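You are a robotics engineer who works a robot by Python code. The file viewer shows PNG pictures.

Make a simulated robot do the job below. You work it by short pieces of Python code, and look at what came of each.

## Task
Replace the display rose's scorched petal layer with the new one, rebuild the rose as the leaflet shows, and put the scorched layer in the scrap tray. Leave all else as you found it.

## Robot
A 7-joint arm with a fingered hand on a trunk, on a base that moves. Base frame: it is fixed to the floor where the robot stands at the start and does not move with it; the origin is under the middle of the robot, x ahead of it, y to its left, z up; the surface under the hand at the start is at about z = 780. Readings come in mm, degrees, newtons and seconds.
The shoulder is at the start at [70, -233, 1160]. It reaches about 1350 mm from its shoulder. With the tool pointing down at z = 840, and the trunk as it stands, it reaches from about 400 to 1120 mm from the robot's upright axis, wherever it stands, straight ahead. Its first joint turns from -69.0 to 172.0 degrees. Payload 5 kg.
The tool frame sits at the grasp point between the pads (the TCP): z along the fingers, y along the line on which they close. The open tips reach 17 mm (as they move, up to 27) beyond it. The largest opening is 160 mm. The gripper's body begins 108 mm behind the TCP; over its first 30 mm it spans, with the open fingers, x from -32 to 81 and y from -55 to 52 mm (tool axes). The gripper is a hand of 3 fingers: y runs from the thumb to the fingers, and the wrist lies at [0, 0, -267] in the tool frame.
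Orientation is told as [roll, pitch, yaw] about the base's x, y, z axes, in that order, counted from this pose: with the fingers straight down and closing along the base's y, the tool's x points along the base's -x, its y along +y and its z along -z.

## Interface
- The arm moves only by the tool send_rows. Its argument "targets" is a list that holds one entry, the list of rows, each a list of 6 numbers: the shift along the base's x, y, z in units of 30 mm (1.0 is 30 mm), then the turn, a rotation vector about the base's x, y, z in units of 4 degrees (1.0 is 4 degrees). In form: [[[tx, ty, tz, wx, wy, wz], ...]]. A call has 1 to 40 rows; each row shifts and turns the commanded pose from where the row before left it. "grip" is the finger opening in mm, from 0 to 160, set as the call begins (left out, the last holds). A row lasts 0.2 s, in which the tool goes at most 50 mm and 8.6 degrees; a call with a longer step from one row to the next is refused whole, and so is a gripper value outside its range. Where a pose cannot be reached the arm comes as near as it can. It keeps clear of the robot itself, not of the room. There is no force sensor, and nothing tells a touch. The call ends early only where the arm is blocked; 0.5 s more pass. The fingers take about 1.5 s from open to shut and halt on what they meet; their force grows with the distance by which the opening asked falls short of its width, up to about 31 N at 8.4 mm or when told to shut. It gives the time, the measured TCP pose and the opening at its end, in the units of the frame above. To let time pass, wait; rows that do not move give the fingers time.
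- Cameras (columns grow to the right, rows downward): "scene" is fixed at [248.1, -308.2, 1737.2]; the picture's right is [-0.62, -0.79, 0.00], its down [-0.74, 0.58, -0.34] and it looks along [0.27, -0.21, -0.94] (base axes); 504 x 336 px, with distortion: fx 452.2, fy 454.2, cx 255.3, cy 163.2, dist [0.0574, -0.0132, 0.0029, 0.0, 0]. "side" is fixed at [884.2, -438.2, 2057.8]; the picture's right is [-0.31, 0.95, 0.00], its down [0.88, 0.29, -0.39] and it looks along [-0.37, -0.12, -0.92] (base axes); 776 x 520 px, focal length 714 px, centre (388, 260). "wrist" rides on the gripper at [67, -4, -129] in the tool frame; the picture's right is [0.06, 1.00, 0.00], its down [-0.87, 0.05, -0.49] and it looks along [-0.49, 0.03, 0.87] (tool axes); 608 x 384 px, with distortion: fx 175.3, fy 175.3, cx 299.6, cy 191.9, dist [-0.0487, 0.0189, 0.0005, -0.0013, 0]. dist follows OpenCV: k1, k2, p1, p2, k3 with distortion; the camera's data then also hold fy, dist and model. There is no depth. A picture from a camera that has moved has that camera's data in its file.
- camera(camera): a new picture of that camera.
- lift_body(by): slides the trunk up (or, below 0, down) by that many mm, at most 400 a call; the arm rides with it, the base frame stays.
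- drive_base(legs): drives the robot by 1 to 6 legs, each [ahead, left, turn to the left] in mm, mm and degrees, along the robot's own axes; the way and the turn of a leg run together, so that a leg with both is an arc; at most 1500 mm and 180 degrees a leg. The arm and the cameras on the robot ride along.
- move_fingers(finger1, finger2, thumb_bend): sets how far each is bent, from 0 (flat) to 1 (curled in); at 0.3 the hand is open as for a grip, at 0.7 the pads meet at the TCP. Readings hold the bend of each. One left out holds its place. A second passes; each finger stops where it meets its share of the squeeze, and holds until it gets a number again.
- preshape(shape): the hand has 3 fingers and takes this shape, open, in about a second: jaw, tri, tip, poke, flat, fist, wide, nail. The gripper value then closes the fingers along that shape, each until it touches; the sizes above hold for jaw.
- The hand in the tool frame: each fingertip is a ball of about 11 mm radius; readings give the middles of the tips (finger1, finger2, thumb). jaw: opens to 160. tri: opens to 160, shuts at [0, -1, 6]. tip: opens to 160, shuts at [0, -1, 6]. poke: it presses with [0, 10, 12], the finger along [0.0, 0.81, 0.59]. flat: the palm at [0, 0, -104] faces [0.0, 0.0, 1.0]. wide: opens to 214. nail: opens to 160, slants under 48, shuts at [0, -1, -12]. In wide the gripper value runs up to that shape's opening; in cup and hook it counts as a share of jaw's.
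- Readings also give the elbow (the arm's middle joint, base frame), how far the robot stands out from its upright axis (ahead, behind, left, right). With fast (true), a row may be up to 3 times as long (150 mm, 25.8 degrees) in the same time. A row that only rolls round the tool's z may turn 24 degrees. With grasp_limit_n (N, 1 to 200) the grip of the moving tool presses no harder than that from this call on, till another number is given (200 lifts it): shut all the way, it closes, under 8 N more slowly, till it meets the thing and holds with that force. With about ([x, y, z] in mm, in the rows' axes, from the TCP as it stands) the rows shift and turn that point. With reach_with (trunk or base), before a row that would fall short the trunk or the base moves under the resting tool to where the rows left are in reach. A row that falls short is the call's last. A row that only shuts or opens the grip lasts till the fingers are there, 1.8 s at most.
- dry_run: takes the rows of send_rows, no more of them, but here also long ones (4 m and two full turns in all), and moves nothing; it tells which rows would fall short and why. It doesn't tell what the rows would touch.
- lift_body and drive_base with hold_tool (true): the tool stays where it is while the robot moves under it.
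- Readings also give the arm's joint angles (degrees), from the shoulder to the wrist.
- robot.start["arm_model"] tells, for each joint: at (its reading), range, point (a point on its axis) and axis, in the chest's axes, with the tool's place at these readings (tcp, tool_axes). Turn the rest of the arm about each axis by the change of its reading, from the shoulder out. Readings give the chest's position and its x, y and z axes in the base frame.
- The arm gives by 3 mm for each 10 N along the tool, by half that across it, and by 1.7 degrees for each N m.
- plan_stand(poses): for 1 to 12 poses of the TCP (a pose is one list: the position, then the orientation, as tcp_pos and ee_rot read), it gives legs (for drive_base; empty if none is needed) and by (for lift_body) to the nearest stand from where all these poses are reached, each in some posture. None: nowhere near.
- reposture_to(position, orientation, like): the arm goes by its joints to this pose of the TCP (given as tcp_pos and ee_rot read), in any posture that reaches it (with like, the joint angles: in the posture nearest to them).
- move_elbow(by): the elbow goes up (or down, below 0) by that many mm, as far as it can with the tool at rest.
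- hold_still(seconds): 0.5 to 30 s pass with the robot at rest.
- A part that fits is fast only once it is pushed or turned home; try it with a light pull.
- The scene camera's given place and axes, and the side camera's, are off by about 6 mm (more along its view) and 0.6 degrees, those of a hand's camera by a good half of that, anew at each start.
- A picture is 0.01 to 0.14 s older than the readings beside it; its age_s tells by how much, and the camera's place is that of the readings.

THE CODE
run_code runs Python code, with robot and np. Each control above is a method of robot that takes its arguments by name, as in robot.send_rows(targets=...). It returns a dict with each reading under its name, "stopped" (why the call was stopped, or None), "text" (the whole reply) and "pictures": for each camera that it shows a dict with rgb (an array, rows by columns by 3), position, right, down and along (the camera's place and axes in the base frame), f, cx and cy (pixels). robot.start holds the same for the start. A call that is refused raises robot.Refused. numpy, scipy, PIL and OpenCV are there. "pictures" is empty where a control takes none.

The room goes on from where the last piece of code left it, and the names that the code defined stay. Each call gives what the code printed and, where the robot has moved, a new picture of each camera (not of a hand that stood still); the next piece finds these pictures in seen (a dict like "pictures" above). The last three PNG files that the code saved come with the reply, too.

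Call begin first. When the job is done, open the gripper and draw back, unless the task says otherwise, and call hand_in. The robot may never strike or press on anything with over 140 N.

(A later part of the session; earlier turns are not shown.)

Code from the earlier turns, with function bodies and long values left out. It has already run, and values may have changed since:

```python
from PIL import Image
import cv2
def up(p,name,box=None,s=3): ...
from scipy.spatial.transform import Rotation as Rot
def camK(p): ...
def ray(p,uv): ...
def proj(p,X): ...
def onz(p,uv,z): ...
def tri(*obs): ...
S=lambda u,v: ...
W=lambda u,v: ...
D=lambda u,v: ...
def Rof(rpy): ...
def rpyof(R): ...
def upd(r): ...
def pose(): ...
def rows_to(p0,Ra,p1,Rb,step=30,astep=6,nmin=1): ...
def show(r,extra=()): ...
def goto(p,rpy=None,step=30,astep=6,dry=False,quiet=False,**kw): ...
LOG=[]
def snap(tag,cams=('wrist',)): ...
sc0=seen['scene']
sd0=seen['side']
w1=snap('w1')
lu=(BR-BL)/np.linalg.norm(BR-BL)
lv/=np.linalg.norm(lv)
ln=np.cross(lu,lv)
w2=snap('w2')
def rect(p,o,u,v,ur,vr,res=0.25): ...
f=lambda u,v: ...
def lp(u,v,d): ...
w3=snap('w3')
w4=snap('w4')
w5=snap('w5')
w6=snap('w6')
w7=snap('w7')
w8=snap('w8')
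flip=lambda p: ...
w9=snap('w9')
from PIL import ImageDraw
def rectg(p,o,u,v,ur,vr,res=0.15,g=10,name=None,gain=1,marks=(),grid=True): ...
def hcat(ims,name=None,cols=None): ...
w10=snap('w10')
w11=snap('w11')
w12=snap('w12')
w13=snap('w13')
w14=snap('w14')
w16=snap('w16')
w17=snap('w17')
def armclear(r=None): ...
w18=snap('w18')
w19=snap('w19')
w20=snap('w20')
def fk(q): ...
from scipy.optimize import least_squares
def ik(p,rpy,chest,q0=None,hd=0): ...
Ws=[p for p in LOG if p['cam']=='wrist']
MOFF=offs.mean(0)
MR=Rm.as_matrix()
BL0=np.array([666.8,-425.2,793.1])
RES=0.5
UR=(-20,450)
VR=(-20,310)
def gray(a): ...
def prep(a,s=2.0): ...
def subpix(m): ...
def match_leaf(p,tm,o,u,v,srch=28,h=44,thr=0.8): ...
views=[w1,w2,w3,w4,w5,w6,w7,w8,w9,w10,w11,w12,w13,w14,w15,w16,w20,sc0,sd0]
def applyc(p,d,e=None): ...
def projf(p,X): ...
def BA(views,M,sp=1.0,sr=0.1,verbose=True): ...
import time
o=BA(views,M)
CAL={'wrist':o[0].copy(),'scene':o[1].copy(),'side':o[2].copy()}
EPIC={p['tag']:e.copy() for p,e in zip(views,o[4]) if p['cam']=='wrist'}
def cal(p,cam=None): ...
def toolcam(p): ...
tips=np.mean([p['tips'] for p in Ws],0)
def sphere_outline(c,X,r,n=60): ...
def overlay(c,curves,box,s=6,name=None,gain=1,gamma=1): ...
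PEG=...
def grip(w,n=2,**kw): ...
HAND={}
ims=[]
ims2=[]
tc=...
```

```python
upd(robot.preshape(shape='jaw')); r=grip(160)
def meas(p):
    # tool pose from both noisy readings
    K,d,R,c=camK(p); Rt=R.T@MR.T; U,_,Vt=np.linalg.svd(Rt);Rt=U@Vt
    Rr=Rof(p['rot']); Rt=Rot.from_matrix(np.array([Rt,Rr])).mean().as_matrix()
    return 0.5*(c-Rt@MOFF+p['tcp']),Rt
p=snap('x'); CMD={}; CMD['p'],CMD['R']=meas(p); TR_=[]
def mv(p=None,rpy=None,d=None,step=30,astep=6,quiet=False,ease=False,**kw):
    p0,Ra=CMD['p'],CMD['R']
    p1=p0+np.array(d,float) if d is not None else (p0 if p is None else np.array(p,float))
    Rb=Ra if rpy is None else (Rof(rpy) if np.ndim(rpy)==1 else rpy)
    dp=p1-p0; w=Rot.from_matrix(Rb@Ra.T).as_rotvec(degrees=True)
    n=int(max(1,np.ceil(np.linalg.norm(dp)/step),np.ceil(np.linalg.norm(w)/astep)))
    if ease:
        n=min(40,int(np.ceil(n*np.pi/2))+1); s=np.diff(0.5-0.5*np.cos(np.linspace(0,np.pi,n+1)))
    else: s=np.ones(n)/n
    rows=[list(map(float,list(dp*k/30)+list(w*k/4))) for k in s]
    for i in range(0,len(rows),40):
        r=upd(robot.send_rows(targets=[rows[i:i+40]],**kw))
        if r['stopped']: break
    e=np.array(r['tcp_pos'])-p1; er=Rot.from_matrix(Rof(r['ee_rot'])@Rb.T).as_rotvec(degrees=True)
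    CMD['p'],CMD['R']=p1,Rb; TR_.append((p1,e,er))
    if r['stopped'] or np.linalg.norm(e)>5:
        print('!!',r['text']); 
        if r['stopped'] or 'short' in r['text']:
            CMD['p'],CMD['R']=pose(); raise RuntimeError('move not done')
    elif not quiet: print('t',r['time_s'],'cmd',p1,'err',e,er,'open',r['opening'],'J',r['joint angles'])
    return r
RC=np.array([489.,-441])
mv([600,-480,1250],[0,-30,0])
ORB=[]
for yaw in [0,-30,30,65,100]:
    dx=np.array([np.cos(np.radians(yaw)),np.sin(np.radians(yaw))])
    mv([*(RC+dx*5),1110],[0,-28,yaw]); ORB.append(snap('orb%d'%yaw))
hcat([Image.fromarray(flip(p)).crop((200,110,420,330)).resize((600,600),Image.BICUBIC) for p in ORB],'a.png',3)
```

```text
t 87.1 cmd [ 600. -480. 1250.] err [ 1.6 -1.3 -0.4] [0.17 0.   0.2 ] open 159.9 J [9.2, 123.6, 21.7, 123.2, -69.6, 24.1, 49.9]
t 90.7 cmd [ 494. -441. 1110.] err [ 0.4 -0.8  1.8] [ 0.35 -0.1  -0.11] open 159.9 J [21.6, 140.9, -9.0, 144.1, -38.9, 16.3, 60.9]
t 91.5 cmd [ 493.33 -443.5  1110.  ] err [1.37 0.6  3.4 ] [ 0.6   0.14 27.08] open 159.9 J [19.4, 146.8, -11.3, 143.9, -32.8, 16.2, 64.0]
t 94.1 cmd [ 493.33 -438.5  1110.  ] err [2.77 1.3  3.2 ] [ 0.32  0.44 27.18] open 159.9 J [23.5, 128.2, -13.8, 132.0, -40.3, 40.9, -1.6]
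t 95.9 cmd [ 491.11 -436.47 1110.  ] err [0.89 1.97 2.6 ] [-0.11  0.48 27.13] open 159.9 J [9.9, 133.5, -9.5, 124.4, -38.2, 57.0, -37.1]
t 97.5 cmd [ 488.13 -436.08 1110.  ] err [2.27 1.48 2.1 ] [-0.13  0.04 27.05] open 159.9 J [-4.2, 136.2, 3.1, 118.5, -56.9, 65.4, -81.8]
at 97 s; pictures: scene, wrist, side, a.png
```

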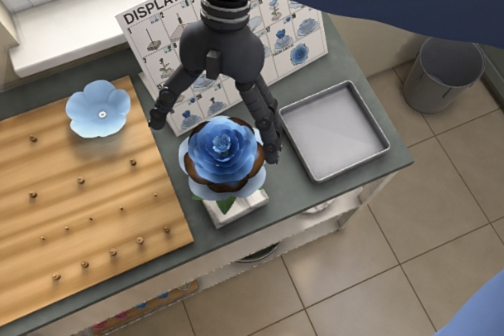

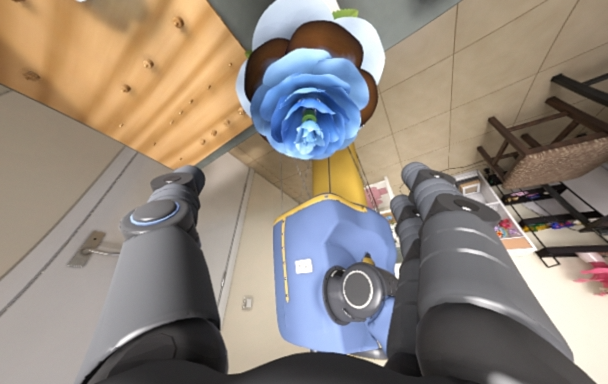

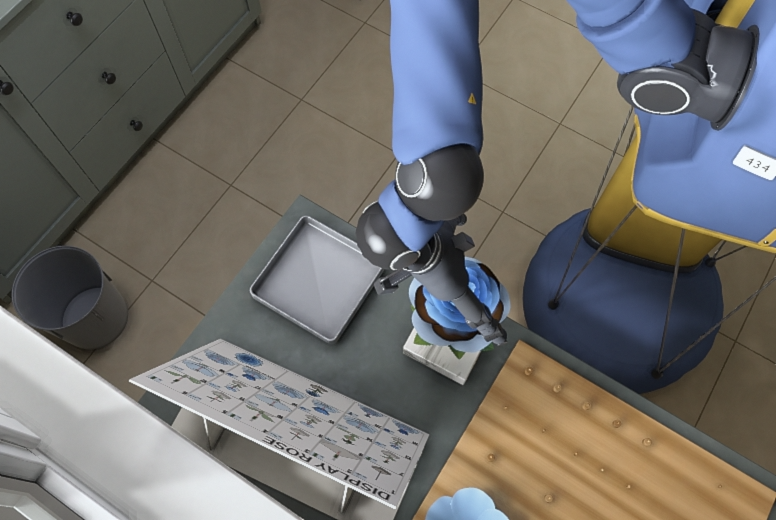

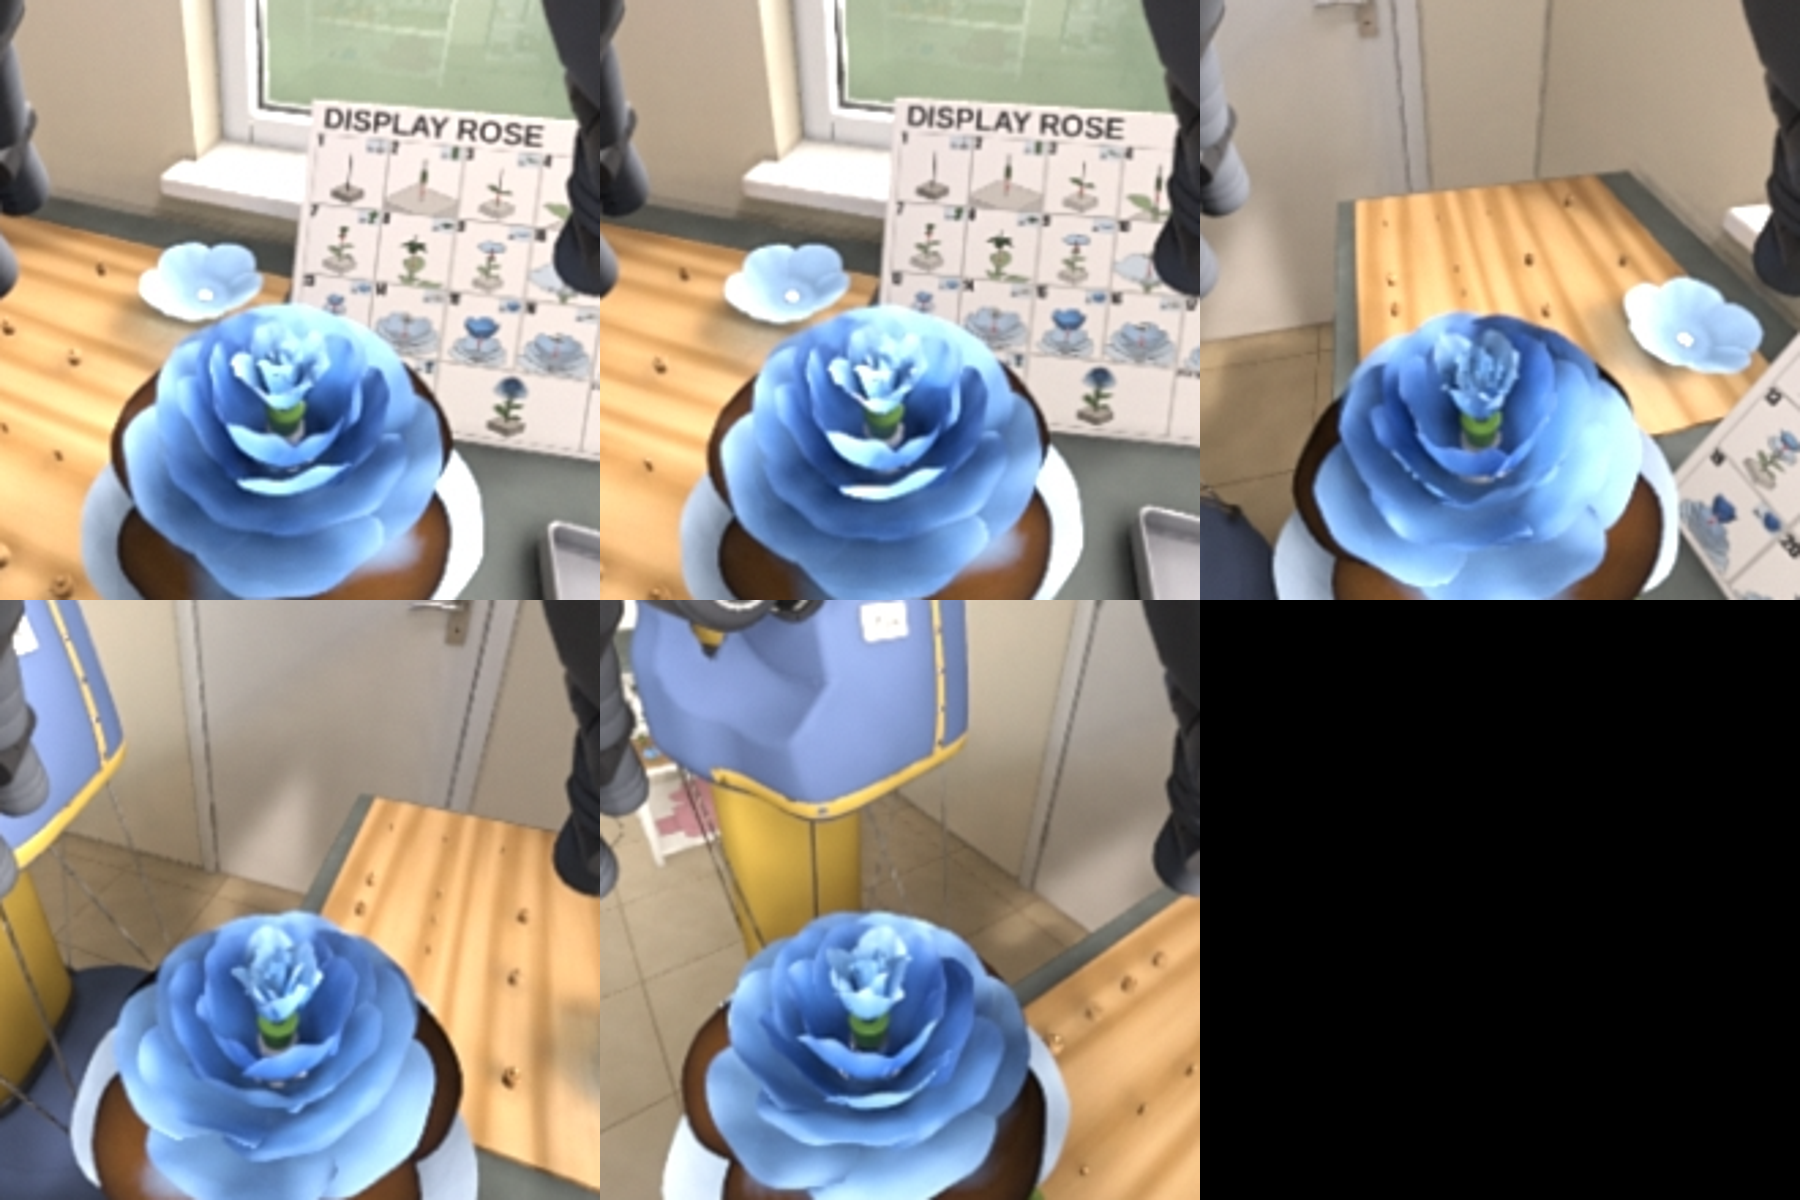

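```python
def sync():
    p=snap('sync'); CMD['p'],CMD['R']=meas(p); return p
def mv(p=None,rpy=None,d=None,step=30,astep=6,quiet=False,ease=False,tol=5,**kw):
    p0,Ra=CMD['p'],CMD['R']
    p1=p0+np.array(d,float) if d is not None else (p0 if p is None else np.array(p,float))
    Rb=Ra if rpy is None else (Rof(rpy) if np.ndim(rpy)==1 else rpy)
    dp=p1-p0; w=Rot.from_matrix(Rb@Ra.T).as_rotvec(degrees=True)
    n=int(max(1,np.ceil(np.linalg.norm(dp)/step),np.ceil(np.linalg.norm(w)/astep)))
    if ease:
        n=min(40,int(np.ceil(n*np.pi/2))+1); s=np.diff(0.5-0.5*np.cos(np.linspace(0,np.pi,n+1)))
    else: s=np.ones(n)/n
    rows=[list(map(float,list(dp*k/30)+list(w*k/4))) for k in s]
    dr=robot.dry_run(targets=[[list(map(float,list(dp/min(n,40)/30)+list(w/min(n,40)/4)))]*min(n,40)]) if (np.linalg.norm(dp)>25 or np.linalg.norm(w)>5) else None
    if dr is not None and 'every row is in reach' not in dr['text']:
        print(dr['text']); raise RuntimeError('dry run')
    for i in range(0,len(rows),40):
        r=upd(robot.send_rows(targets=[rows[i:i+40]],**kw))
        if r['stopped']: break
    e=np.array(r['tcp_pos'])-p1; er=Rot.from_matrix(Rof(r['ee_rot'])@Rb.T).as_rotvec(degrees=True)
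    CMD['p'],CMD['R']=p1,Rb; TR_.append((p1,e,er))
    if r['stopped'] or np.linalg.norm(e)>tol or np.linalg.norm(er)>1.5 or 'short' in r['text']:
        print('!!',p1,e,er,r['text']); raise RuntimeError('move not done')
    elif not quiet: print('t',r['time_s'],'cmd',p1,'err',e,er,'open',r['opening'],'J',r['joint angles'])
    return r
sync()
def vert(p,c,ur,vr,res=0.12,**k):
    q=cal(p); d=np.array(c[:2])-q['position'][:2]; d/=np.linalg.norm(d); u=np.array([d[1],-d[0],0])
    return rectg(q,[c[0],c[1],0],u,[0,0,1],ur,vr,res,**k),u
ims=[]
for p in [ORB[0],ORB[2],ORB[3],ORB[4],w9,w10]:
    im,u=vert(p,RC,(-35,35),(1005,1090)); ims.append(im); print(u,cal(p)['position'])
hcat(ims,'a.png',3)
```

```text
[ 0.06 -1.    0.  ] [ 380.   -447.92 1189.47]
[ 0.89 -0.46  0.  ] [ 439.86 -535.9  1190.01]
[0.99 0.13 0.  ] [ 503.09 -547.61 1189.91]
[0.73 0.68 0.  ] [ 563.74 -520.83 1189.93]
[1.   0.01 0.  ] [ 491.54 -688.34 1041.96]
[ 1.   -0.05  0.  ] [ 476.05 -686.54 1153.96]
at 97 s; pictures: a.png
```

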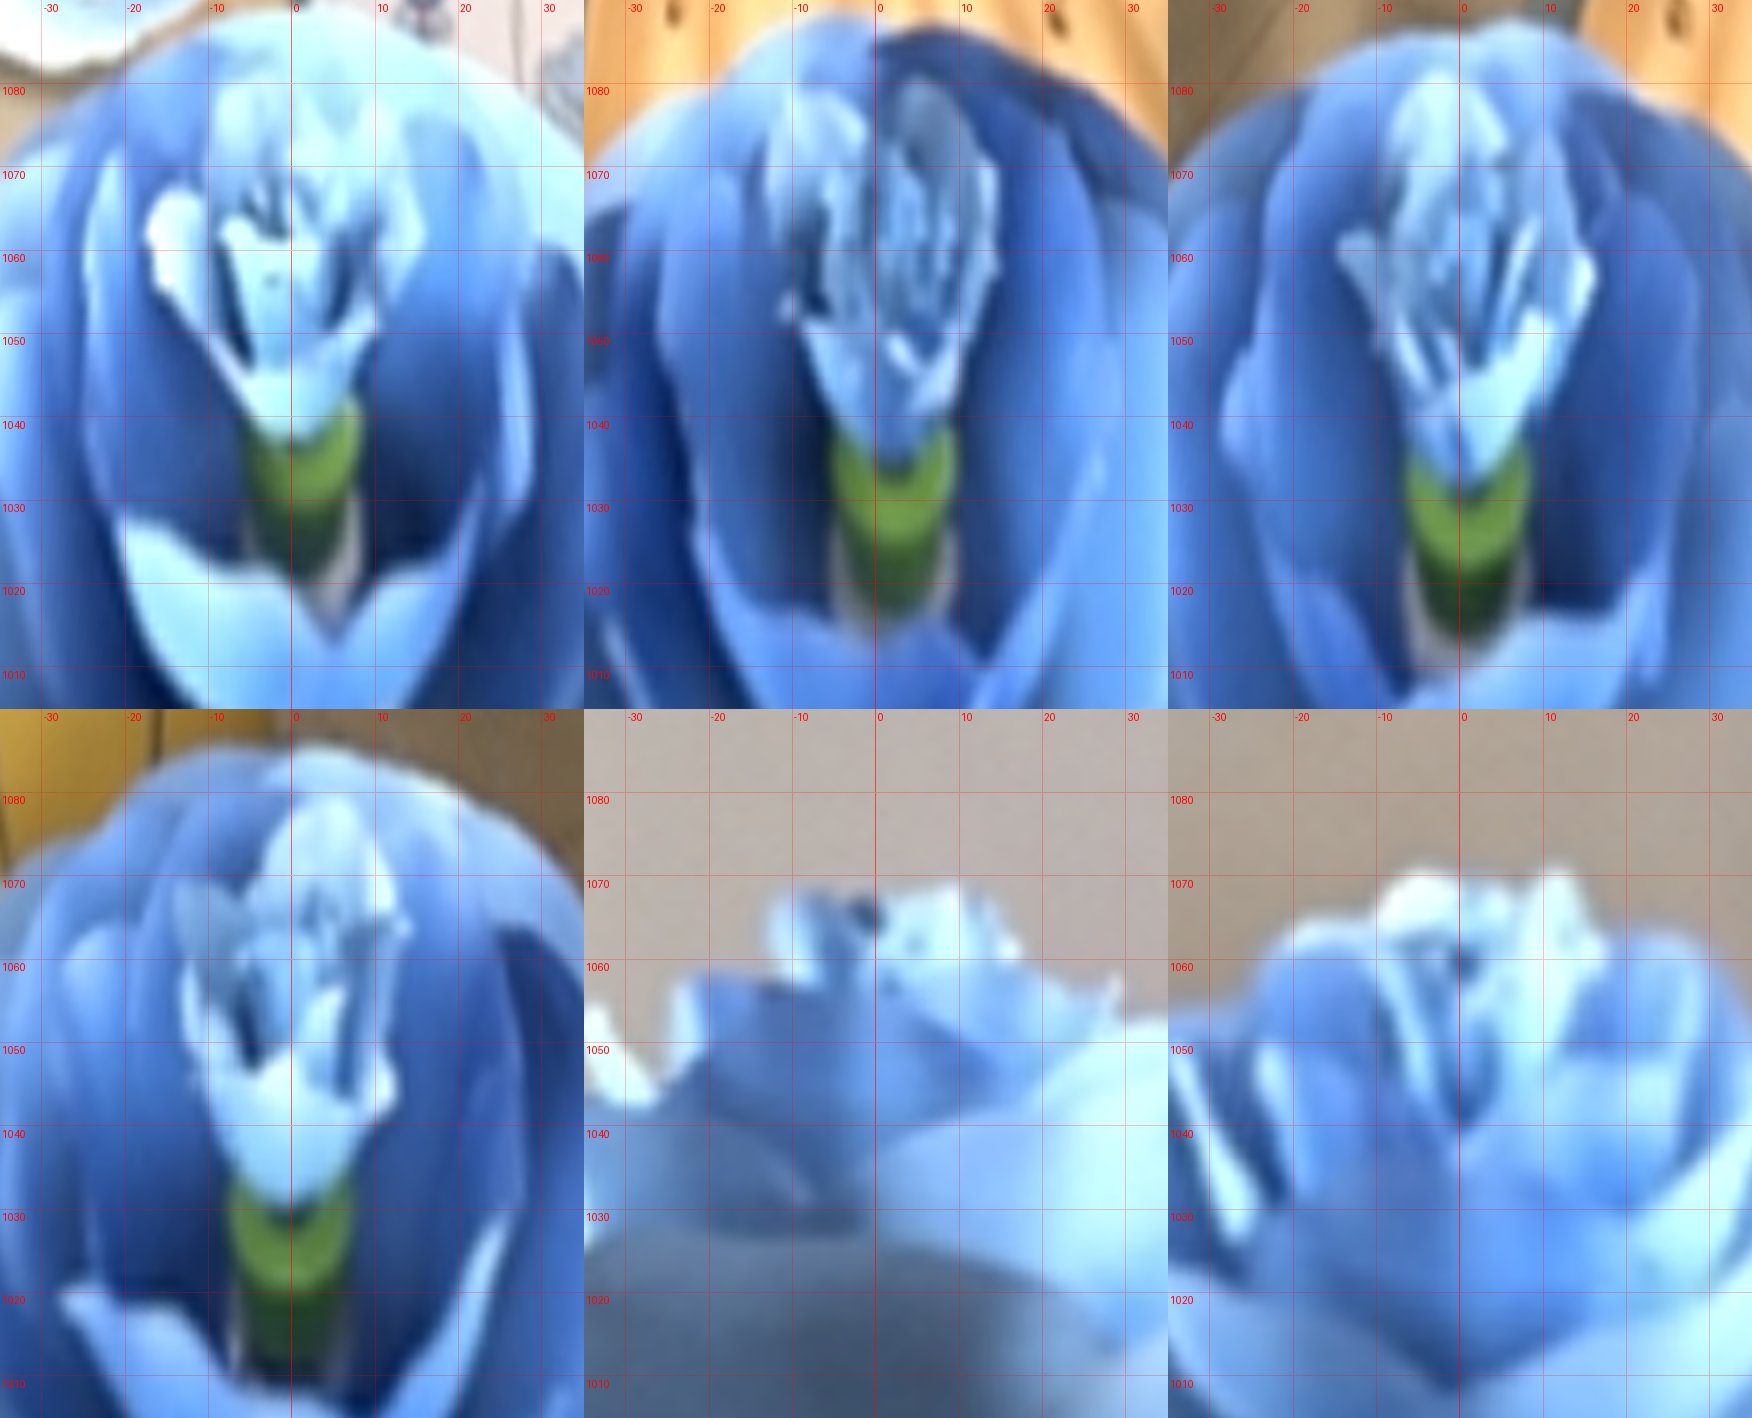

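```python
RC=np.array([490.3,-442.4])
def top(p,c,z,R=95,res=0.2,circles=(),polar=True,cam=None,**k):
    q=cal(p,cam); im=rectg(q,[c[0],c[1],z],[0,-1,0],[1,0,0],(-R,R),(-R,R),res,marks=[(0,0,r) for r in circles],grid=not polar,**k)
    if polar:
        d=ImageDraw.Draw(im); c0=R/res
        for a in range(-180,180,10):
            s,co=np.sin(np.radians(a)),np.cos(np.radians(a))
            d.line([(c0-s*c0*0.93,c0-co*c0*0.93),(c0-s*c0*0.98,c0-co*c0*0.98)],fill=(255,0,0))
            if a%30==0:d.text((c0-s*c0*0.89-8,c0-co*c0*0.89-5),str(a),fill=(255,0,0))
        d.line([(c0-6,c0),(c0+6,c0)],fill=(255,0,0));d.line([(c0,c0-6),(c0,c0+6)],fill=(255,0,0))
    return im
print(cal(w13)['position'])
top(w13,RC,1028,95,0.16,circles=(50,60)).save('a.png')
im,u=vert(w9,RC,(-100,100),(940,1085),0.13); im.save('b.png')
top(w13,RC,1058,45,0.1,circles=(16,27)).save('c.png')
```

```text
[ 486.21 -446.28 1229.73]
at 97 s; pictures: a.png, b.png, c.png
```

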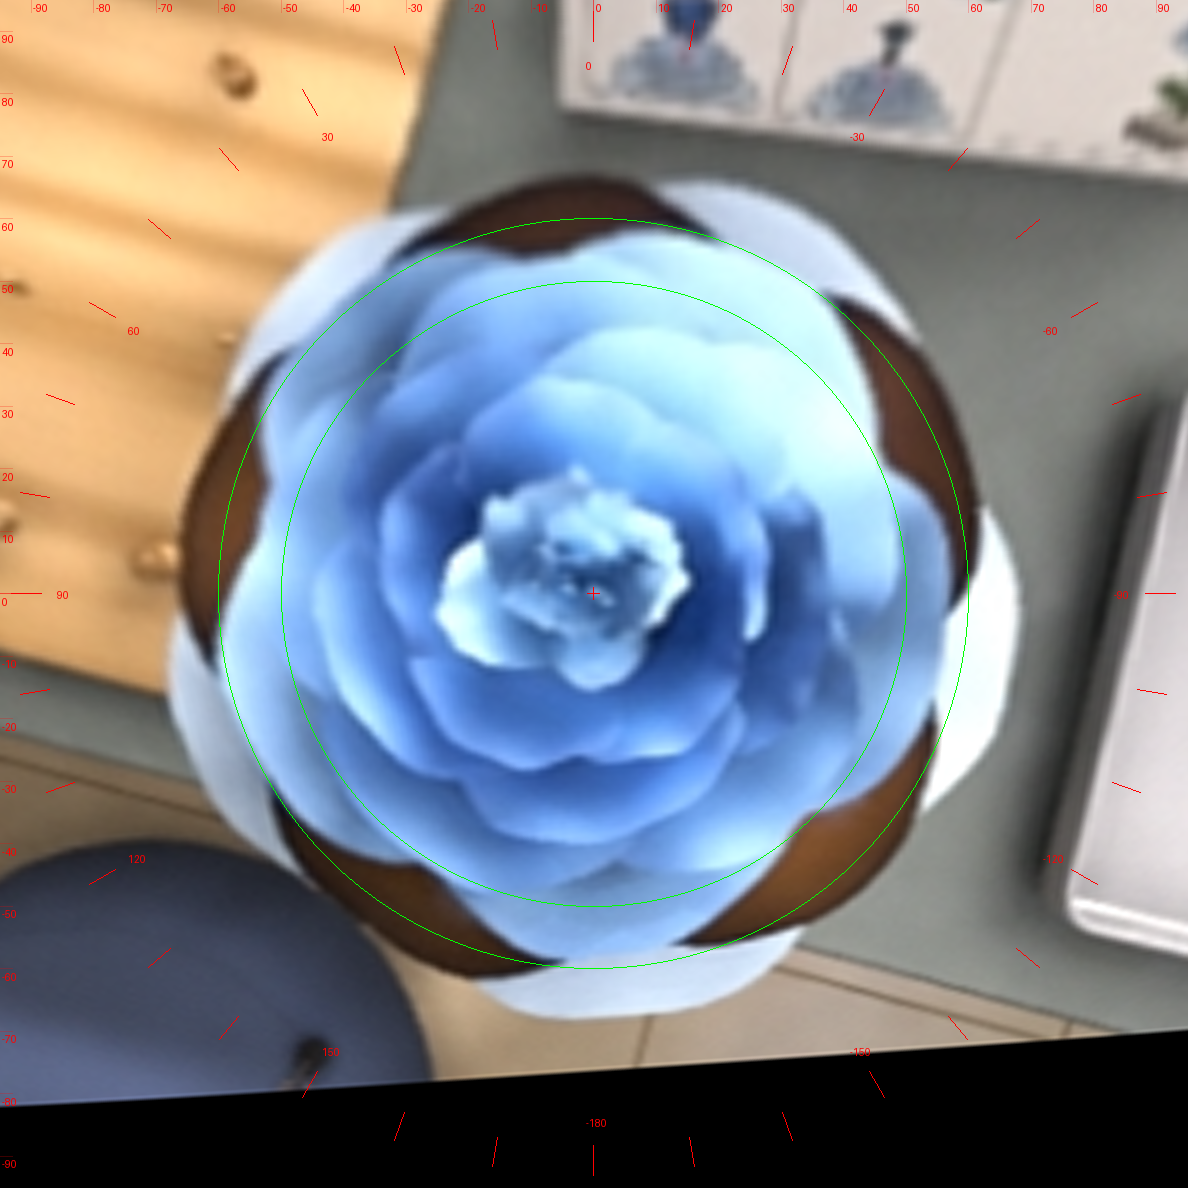

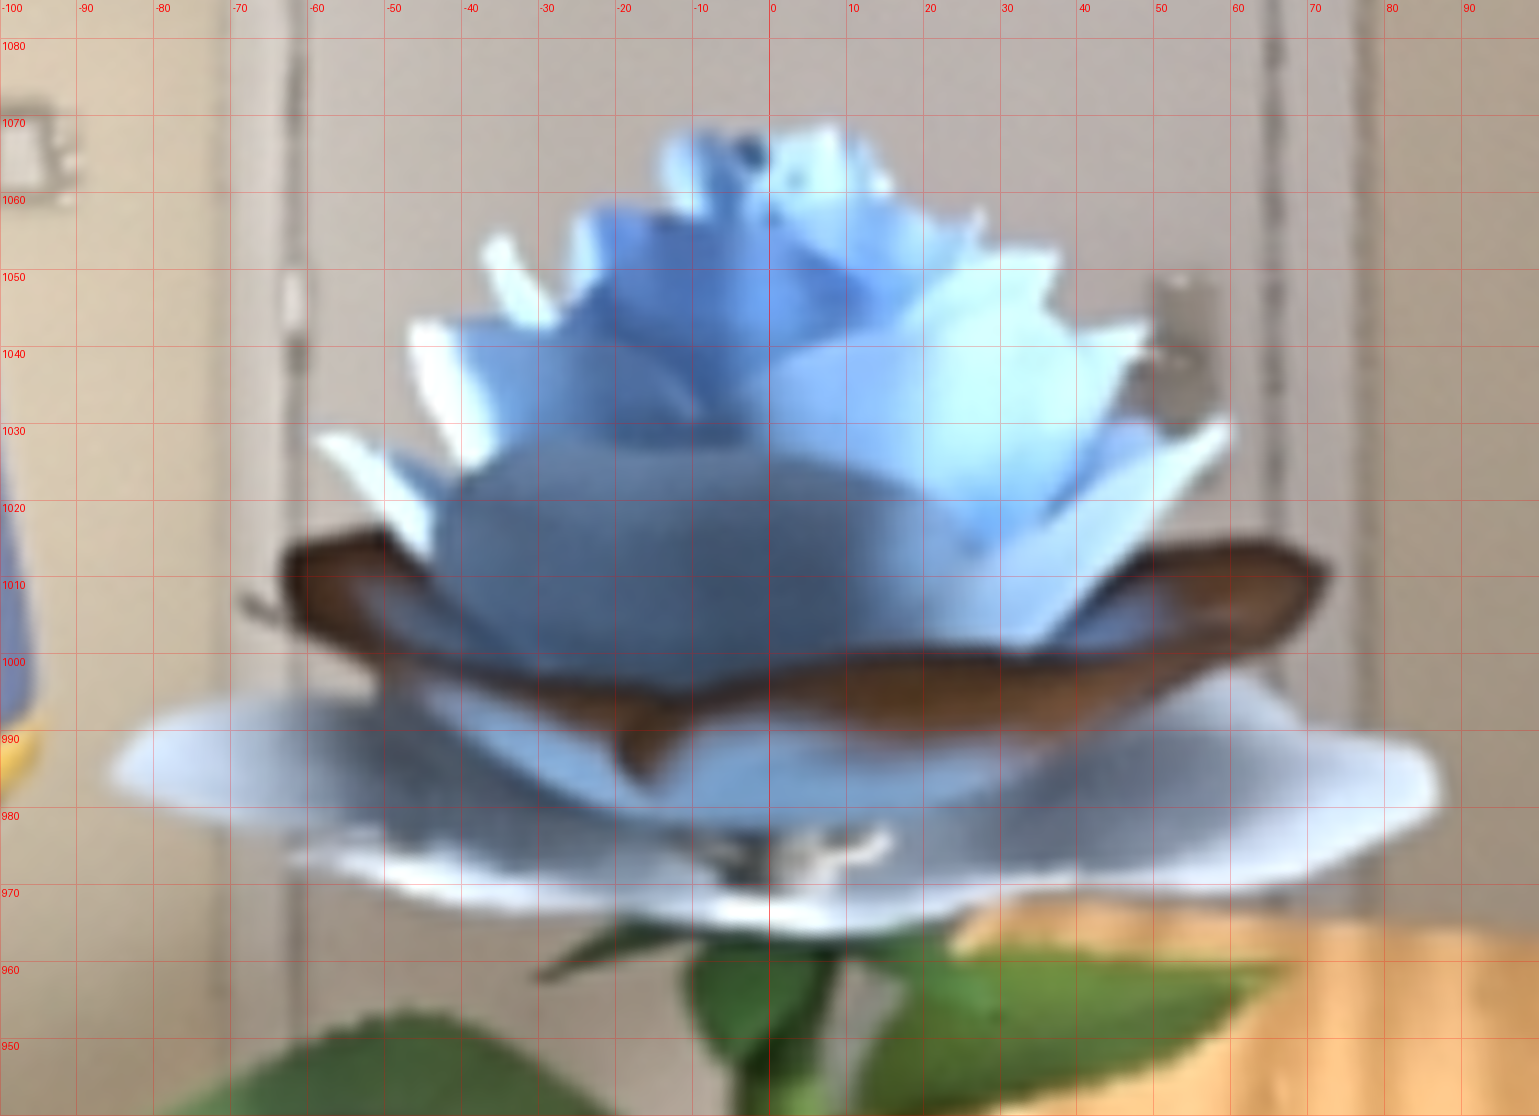

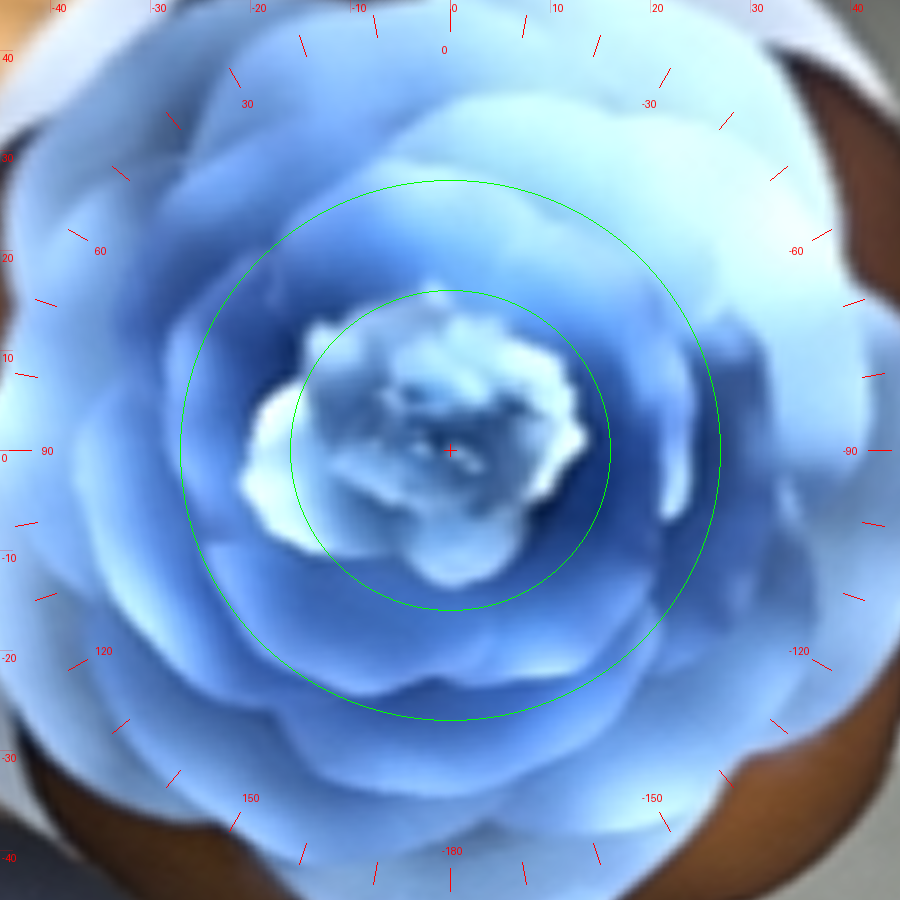

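```python
mv([490,-450,1180],[0,0,100])
mv([620,-650,1180],[0,0,100],grip=110)
CALP=[]
for z,x,yaws in [(1030,650,[160,120,80,40,0,-40,-80]),(960,610,[-70,-30,10,50,90,130])]:
    for yaw in yaws:
        mv([x,-650,z],[0,0,yaw],astep=8); p=snap('c%d_%d'%(z,yaw)); p['cmd']=(CMD['p'].copy(),CMD['R'].copy()); CALP.append(p)
hcat([Image.fromarray(p['rgb']).resize((456,288)) for p in CALP],'a.png',4)
```

```text
t 99.4 cmd [ 490. -450. 1180.] err [ 0.  -2.8  0.4] [-0.05  0.3  -0.1 ] open 159.9 J [5.4, 139.9, 11.2, 125.1, -67.6, 48.3, -52.0]
t 101.5 cmd [ 620. -650. 1180.] err [-0.1 -0.3 -3.1] [ 0.03  0.41 -0.2 ] open 107.4 J [-8.7, 140.0, 1.7, 96.7, -71.5, 47.2, -80.3]
t 103.6 cmd [ 650. -650. 1030.] err [-1.4 -1.5 -0.9] [-0.16 -0.15 -0.  ] open 107.4 J [-16.7, 136.1, -0.9, 101.8, -56.9, 37.3, -129.7]
t 105.2 cmd [ 650. -650. 1030.] err [ 0.3 -1.6 -0.3] [ 0.12  0.19 -0.5 ] open 107.4 J [-17.5, 132.0, 4.3, 100.7, -63.8, 35.4, -92.0]
t 106.7 cmd [ 650. -650. 1030.] err [ 0.  -0.6 -1.6] [ 0.02  0.1  -0.  ] open 107.4 J [-18.4, 128.6, 9.1, 100.2, -69.5, 33.0, -54.1]
t 108.2 cmd [ 650. -650. 1030.] err [-0.5 -0.1 -1.5] [ 0.32  0.4  -0.3 ] open 107.4 J [-18.9, 127.5, 10.9, 99.8, -71.5, 32.5, -14.5]
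t 109.6 cmd [ 650. -650. 1030.] err [-2.2 -1.2 -0.7] [ 0.5  0.3 -0.4] open 107.4 J [-18.2, 128.5, 9.0, 100.1, -69.4, 33.3, 26.1]
t 111.0 cmd [ 650. -650. 1030.] err [-0.5 -1.  -0.2] [ 0.21  0.09 -0.4 ] open 107.4 J [-18.6, 127.6, 10.2, 100.0, -70.6, 32.5, 65.9]
t 112.4 cmd [ 650. -650. 1030.] err [-0.7 -1.5 -0.6] [ 0.15 -0.28 -0.2 ] open 107.4 J [-18.2, 127.8, 9.6, 100.3, -69.9, 32.3, 106.0]
t 114.2 cmd [ 610. -650.  960.] err [ 1.7 -2.  -2.3] [ 0.41  0.04 -0.5 ] open 107.4 J [-16.4, 122.8, 5.4, 106.7, -67.2, 26.0, 99.0]
t 115.8 cmd [ 610. -650.  960.] err [-2.4 -1.8 -1.1] [ 0.24  0.21 -0.2 ] open 107.4 J [-15.7, 126.0, 1.5, 107.1, -62.7, 27.9, 59.8]
t 117.8 cmd [ 610. -650.  960.] err [-0.3 -2.2 -0.6] [ 0.15  0.33 -0.2 ] open 107.4 J [-15.7, 130.2, -2.7, 107.6, -56.7, 30.1, 21.8]
t 119.6 cmd [ 610. -650.  960.] err [-0.3 -2.5 -0.9] [ 0.19  0.23 -0.1 ] open 107.4 J [-15.8, 134.8, -7.4, 108.3, -49.5, 32.0, -16.1]
t 121.0 cmd [ 610. -650.  960.] err [-0.4 -2.  -0.7] [0.  0.5 0. ] open 107.4 J [-15.9, 134.2, -6.7, 108.3, -50.6, 31.6, -56.4]
t 122.6 cmd [ 610. -650.  960.] err [-0.6 -0.9 -1.5] [-0.26  0.31 -0.1 ] open 107.4 J [-15.8, 133.2, -5.7, 108.3, -52.1, 31.0, -96.6]
at 123 s; pictures: scene, wrist, side, a.png
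```

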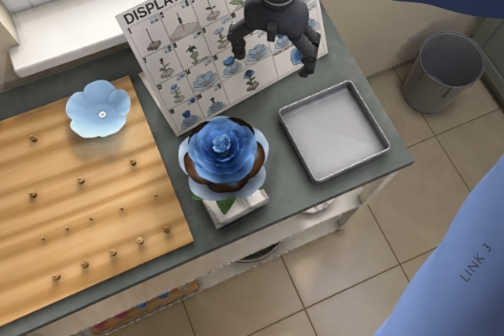

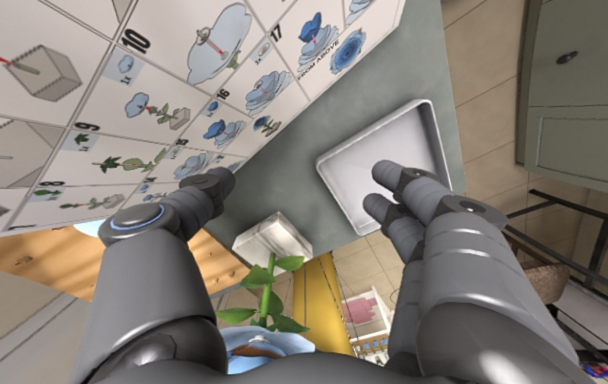

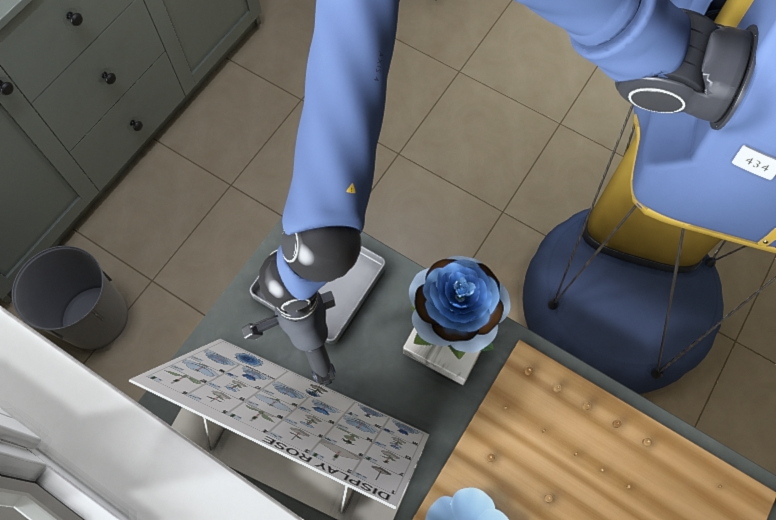

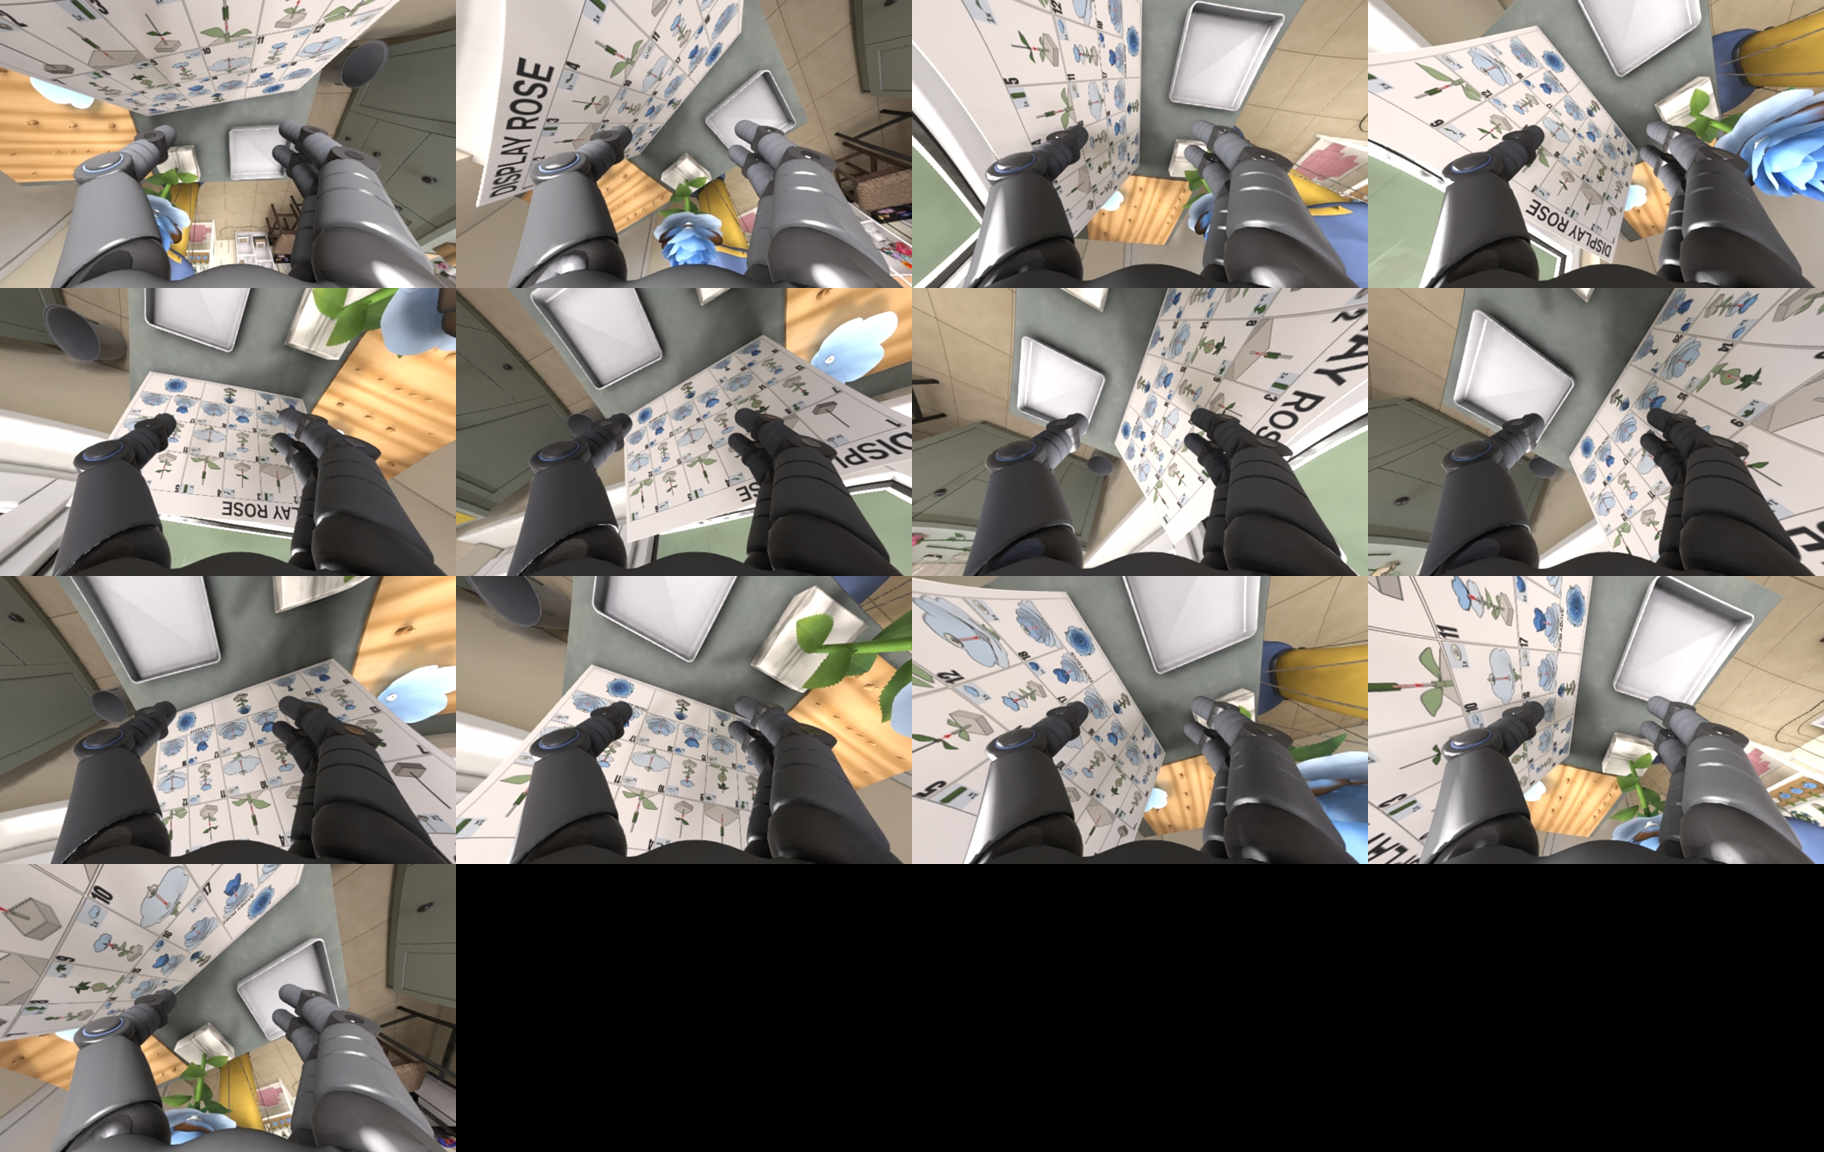

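```python
pl=o[3]
# refined plane
LO=BL0+(pl[0]-pl[1]*210/200-pl[2])*ln; LU=lu+pl[1]/200*ln; LU/=np.linalg.norm(LU); LV=lv+pl[2]/150*ln; LV-=LU*(LU@LV); LV/=np.linalg.norm(LV); LN=np.cross(LU,LV)
def avgpose(p):
    if p['cam']!='wrist': return p
    t,Rt=meas(p); q=dict(p); q['position']=t+Rt@MOFF; q['right'],q['down'],q['along']=(Rt@MR).T; return q
def mktemplate(cs):
    st=[]
    for c in cs:
        a=rect(c,LO,LU,LV,UR,VR,RES); g=np.log(a[...,0].astype(np.float32)+10)
        dark=cv2.morphologyEx((a.max(2)<115).astype(np.uint8),cv2.MORPH_OPEN,np.ones((19,19),np.uint8))
        bad=cv2.dilate(dark|(a.max(2)<3).astype(np.uint8),np.ones((45,45),np.uint8))>0
        g=g-np.percentile(g[~bad],80) if (~bad).sum()>1000 else g
        g[bad]=np.nan; st.append(g)
    m=np.nanmedian(np.array(st),0); m[np.isnan(m)]=0; return m.astype(np.float32)
import warnings; warnings.filterwarnings('ignore')
TM=mktemplate([cal(p) for p in [w1,w2,w3,w4,w5,w6,w7,w8,w10,w11,w12,w13,w14]])
tmplB=cv2.GaussianBlur(TM,(0,0),2.0)-cv2.GaussianBlur(TM,(0,0),14)
cents=[(u,v) for u in np.arange(28,412,25) for v in np.arange(24,285,26)]
def match2(c,srch=14,h=32,thr=0.85):
    a=rect(c,LO,LU,LV,UR,VR,RES); g=prep(a); out={}
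    dark=cv2.morphologyEx((a.max(2)<0.55*np.percentile(a.max(2),90)).astype(np.uint8),cv2.MORPH_OPEN,np.ones((21,21),np.uint8))
    bad=cv2.dilate(dark|(a.max(2)<3).astype(np.uint8),np.ones((15,15),np.uint8))>0
    for k,(cu,cv_) in enumerate(cents):
        x=int(round((cu-UR[0])/RES));y=int(round((VR[1]-cv_)/RES))
        t=tmplB[y-h:y+h+1,x-h:x+h+1]; s=g[y-h-srch:y+h+srch+1,x-h-srch:x+h+srch+1]
        if t.std()<0.06 or s.shape!=(2*(h+srch)+1,)*2 or bad[y-h:y+h+1,x-h:x+h+1].any(): continue
        r=subpix(cv2.matchTemplate(s,t,cv2.TM_CCOEFF_NORMED))
        if r is None or r[2]<thr: continue
        out[k]=projf(c,LO+LU*(cu+(r[0]-srch)*RES)+LV*(cv_-(r[1]-srch)*RES))
    return out
views=[p for p in LOG if p['cam']=='wrist' and p['tag'] not in('h','x','sync')]+[sc0,sd0]
M=[match2(cal(p)) for p in views]
keep=[i for i,m in enumerate(M) if len(m)>=6]; views=[views[i] for i in keep]; M=[M[i] for i in keep]
print([(p['tag'],len(m)) for p,m in zip(views,M)])
from scipy.sparse import lil_matrix
AV=[avgpose(p) for p in views]
def BA2(sp=0.6,sr=0.08):
    nv=len(views); C=np.array(cents,float)
    KS=[list(m) for m in M]; UV=[np.array([m[k] for k in ks]) for m,ks in zip(M,KS)]
    def LX(pl):
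        c=C-[210,150]; c=c+np.c_[pl[6]*c[:,0]+pl[8]*c[:,1],pl[7]*c[:,1]]/1000
        Rl=Rot.from_rotvec(np.radians(pl[3:6])).as_matrix()
        return LO+210*LU+150*LV+pl[:3]+(c[:,:1]*LU+c[:,1:]*LV)@Rl.T
    def f(x,det=False):
        D={'wrist':x[:6],'scene':x[6:12],'side':x[12:18]}; X=LX(x[18:27]);E=x[27:].reshape(nv,6); rs=[]
        for p,ks,uv,e in zip(AV,KS,UV,E):
            rs.append((projf(applyc(p,D[p['cam']],e if p['cam']=='wrist' else None),X[ks])-uv).ravel())
        if det: return rs
        return np.r_[np.concatenate(rs)/0.25,(E/np.array([sp]*3+[sr]*3)).ravel(),x[:6]/np.array([3,3,4,.4,.4,.4]),x[6:12]/np.array([6,6,9,.6,.6,.6]),x[12:18]/np.array([6,6,9,.6,.6,.6]),x[18:27]/20]
    x0=np.zeros(27+6*nv); x0[:6]=CAL['wrist'];x0[6:12]=CAL['scene'];x0[12:18]=CAL['side']
    s=least_squares(f,x0,loss='soft_l1',f_scale=1.5,max_nfev=12)
    cov=np.sqrt(np.diag(np.linalg.inv(s.jac.T@s.jac)));x=s.x
    print('wrist',x[:6],cov[:6]);print('scene',x[6:12],cov[6:12]);print('side',x[12:18],cov[12:18]);print('plane',x[18:27])
    E=x[27:].reshape(nv,6)
    for p,q,e,r in zip(views,AV,E,f(x,True)):
        ex=''
        if 'cmd' in p:
            t,Rt=meas(p); Rt=Rot.from_rotvec(np.radians(e[3:])).as_matrix()@Rt
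            ex=(q['position']+e[:3]-Rt@MOFF-p['cmd'][0], Rot.from_matrix(Rt@p['cmd'][1].T).as_rotvec(degrees=True))
        print(p['tag'],e,len(r)//2,round(float(np.sqrt((r**2).mean())),2),*ex)
    print(E[:-2].std(0))
    return x,LX(x[18:27])
t=time.time();xx,LXs=BA2();print(time.time()-t)
```

```text
[('w1', 126), ('w2', 84), ('w3', 82), ('w4', 64), ('w5', 57), ('w6', 95), ('w7', 108), ('w8', 48), ('w9', 32), ('w10', 57), ('w11', 83), ('w12', 68), ('w13', 74), ('w14', 86), ('w15', 72), ('w16', 38), ('w17', 9), ('w19', 21), ('w20', 40), ('orb0', 91), ('orb-30', 88), ('orb30', 51), ('c1030_160', 97), ('c1030_120', 66), ('c1030_80', 79), ('c1030_40', 107), ('c1030_0', 67), ('c1030_-40', 92), ('c1030_-80', 87), ('c960_-70', 55), ('c960_-30', 56), ('c960_10', 48), ('c960_50', 63), ('c960_90', 42), ('c960_130', 42), ('sc0', 76), ('sd0', 129)]
wrist [-2.99 -0.87  6.53 -0.35 -0.18 -0.07] [0.17 0.3  0.35 0.02 0.03 0.03]
scene [-1.06  2.6  -1.91  0.26 -0.79 -0.6 ] [2.31 2.19 1.06 0.12 0.13 0.07]
side [ 3.25 -4.24 -0.55  0.17 -0.36 -0.57] [0.81 0.84 0.85 0.04 0.04 0.04]
plane [-0.15 -0.74 -0.3   0.03  0.02 -0.03 -0.17  0.01 -0.04]
w1 [-0.04  0.05  0.16  0.09 -0.05  0.02] 126 0.07
w2 [ 0.12  0.   -0.27  0.04  0.07 -0.02] 84 0.08
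w3 [ 0.3  -0.19 -0.3   0.02  0.06 -0.09] 82 0.14
w4 [ 0.22  0.2  -0.05 -0.02 -0.02 -0.  ] 64 0.13
w5 [ 0.21 -0.33  0.03 -0.05 -0.07 -0.02] 57 0.12
w6 [ 0.09 -0.07 -0.22 -0.01  0.25 -0.21] 95 0.08
w7 [-0.16 -0.03  0.14  0.1  -0.05  0.11] 108 0.07
w8 [ 0.06  0.07 -0.03 -0.02 -0.02  0.05] 48 0.06
w9 [-0.01 -0.06 -0.01 -0.06  0.02 -0.07] 32 0.11
w10 [ 0.02  0.06 -0.05  0.05  0.03  0.07] 57 0.07
w11 [-0.16  0.02  0.19 -0.06  0.05 -0.01] 83 0.1
w12 [-0.02  0.03 -0.    0.07  0.03 -0.03] 68 0.05
w13 [-0.03  0.01  0.03  0.    0.01 -0.07] 74 0.05
w14 [-0.05  0.09  0.03  0.08  0.05 -0.11] 86 0.07
w15 [ 0.03 -0.03  0.01 -0.04 -0.03  0.05] 72 0.09
w16 [ 0.    0.    0.04 -0.08 -0.04 -0.01] 38 0.09
w17 [-0.02 -0.04  0.03 -0.09 -0.02 -0.04] 9 0.12
w19 [ 0.03 -0.05  0.03 -0.14  0.07  0.07] 21 0.12
w20 [-0.01 -0.04  0.06 -0.05 -0.03 -0.02] 40 0.08
orb0 [-0.13  0.18  0.15  0.01 -0.03  0.03] 91 0.12
orb-30 [ 0.01 -0.    0.01  0.03 -0.03 -0.01] 88 0.07
orb30 [-0.02  0.01  0.06 -0.01 -0.06  0.05] 51 0.08
c1030_160 [ 0.03  0.3  -0.15 -0.06  0.15 -0.02] 97 0.16 [-1.35 -0.43 -0.28] [-0.22  0.02 -0.07]
c1030_120 [ 0.15  0.09 -0.29 -0.02  0.08  0.06] 66 0.12 [ 0.5  -0.59 -0.47] [ 0.1   0.26 -0.43]
c1030_80 [ 0.05 -0.3   0.52  0.06 -0.05  0.03] 79 0.14 [ 0.22 -0.39 -1.06] [ 0.11  0.09 -0.01]
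c1030_40 [-0.32  0.06  0.37 -0.03  0.12 -0.03] 107 0.1 [-0.7  -0.91 -0.89] [ 0.34  0.49 -0.31]
c1030_0 [ 0.08 -0.06 -0.25  0.01  0.02 -0.1 ] 67 0.09 [-1.77 -1.24 -0.84] [ 0.42  0.28 -0.46]
c1030_-40 [-0.11  0.01 -0.2   0.08  0.13 -0.02] 92 0.08 [-1.14 -1.11 -1.21] [ 0.33  0.17 -0.47]
c1030_-80 [-0.28  0.31  0.01  0.11  0.19  0.06] 87 0.14 [-1.83 -0.89 -1.22] [ 0.23 -0.07 -0.17]
c960_-70 [-0.3   0.1   0.15  0.01  0.19  0.01] 55 0.13 [-0.32 -1.08 -2.4 ] [ 0.42  0.24 -0.49]
c960_-30 [ 0.38 -0.04 -0.43  0.08 -0.11 -0.01] 56 0.16 [-1.7  -2.27 -0.78] [ 0.34  0.06 -0.22]
c960_10 [-0.07 -0.01  0.09  0.09  0.01 -0.01] 48 0.07 [-0.37 -1.33 -0.62] [ 0.27  0.4  -0.26]
c960_50 [-0.07  0.12  0.29  0.07 -0.07  0.13] 63 0.14 [-0.09 -1.56 -0.69] [0.23 0.19 0.04]
c960_90 [ 0.06  0.22 -0.    0.08  0.02  0.09] 42 0.09 [ 0.27 -0.51 -0.29] [0.14 0.4  0.1 ]
c960_130 [ 0.12  0.07  0.18  0.1  -0.01 -0.01] 42 0.14 [-0.16  0.12 -1.2 ] [-0.03  0.28 -0.14]
sc0 [0. 0. 0. 0. 0. 0.] 76 0.05
sd0 [0. 0. 0. 0. 0. 0.] 129 0.14
[0.15 0.13 0.19 0.06 0.08 0.07]
16.465571880340576
at 123 s; pictures: none, as the robot has not moved
```

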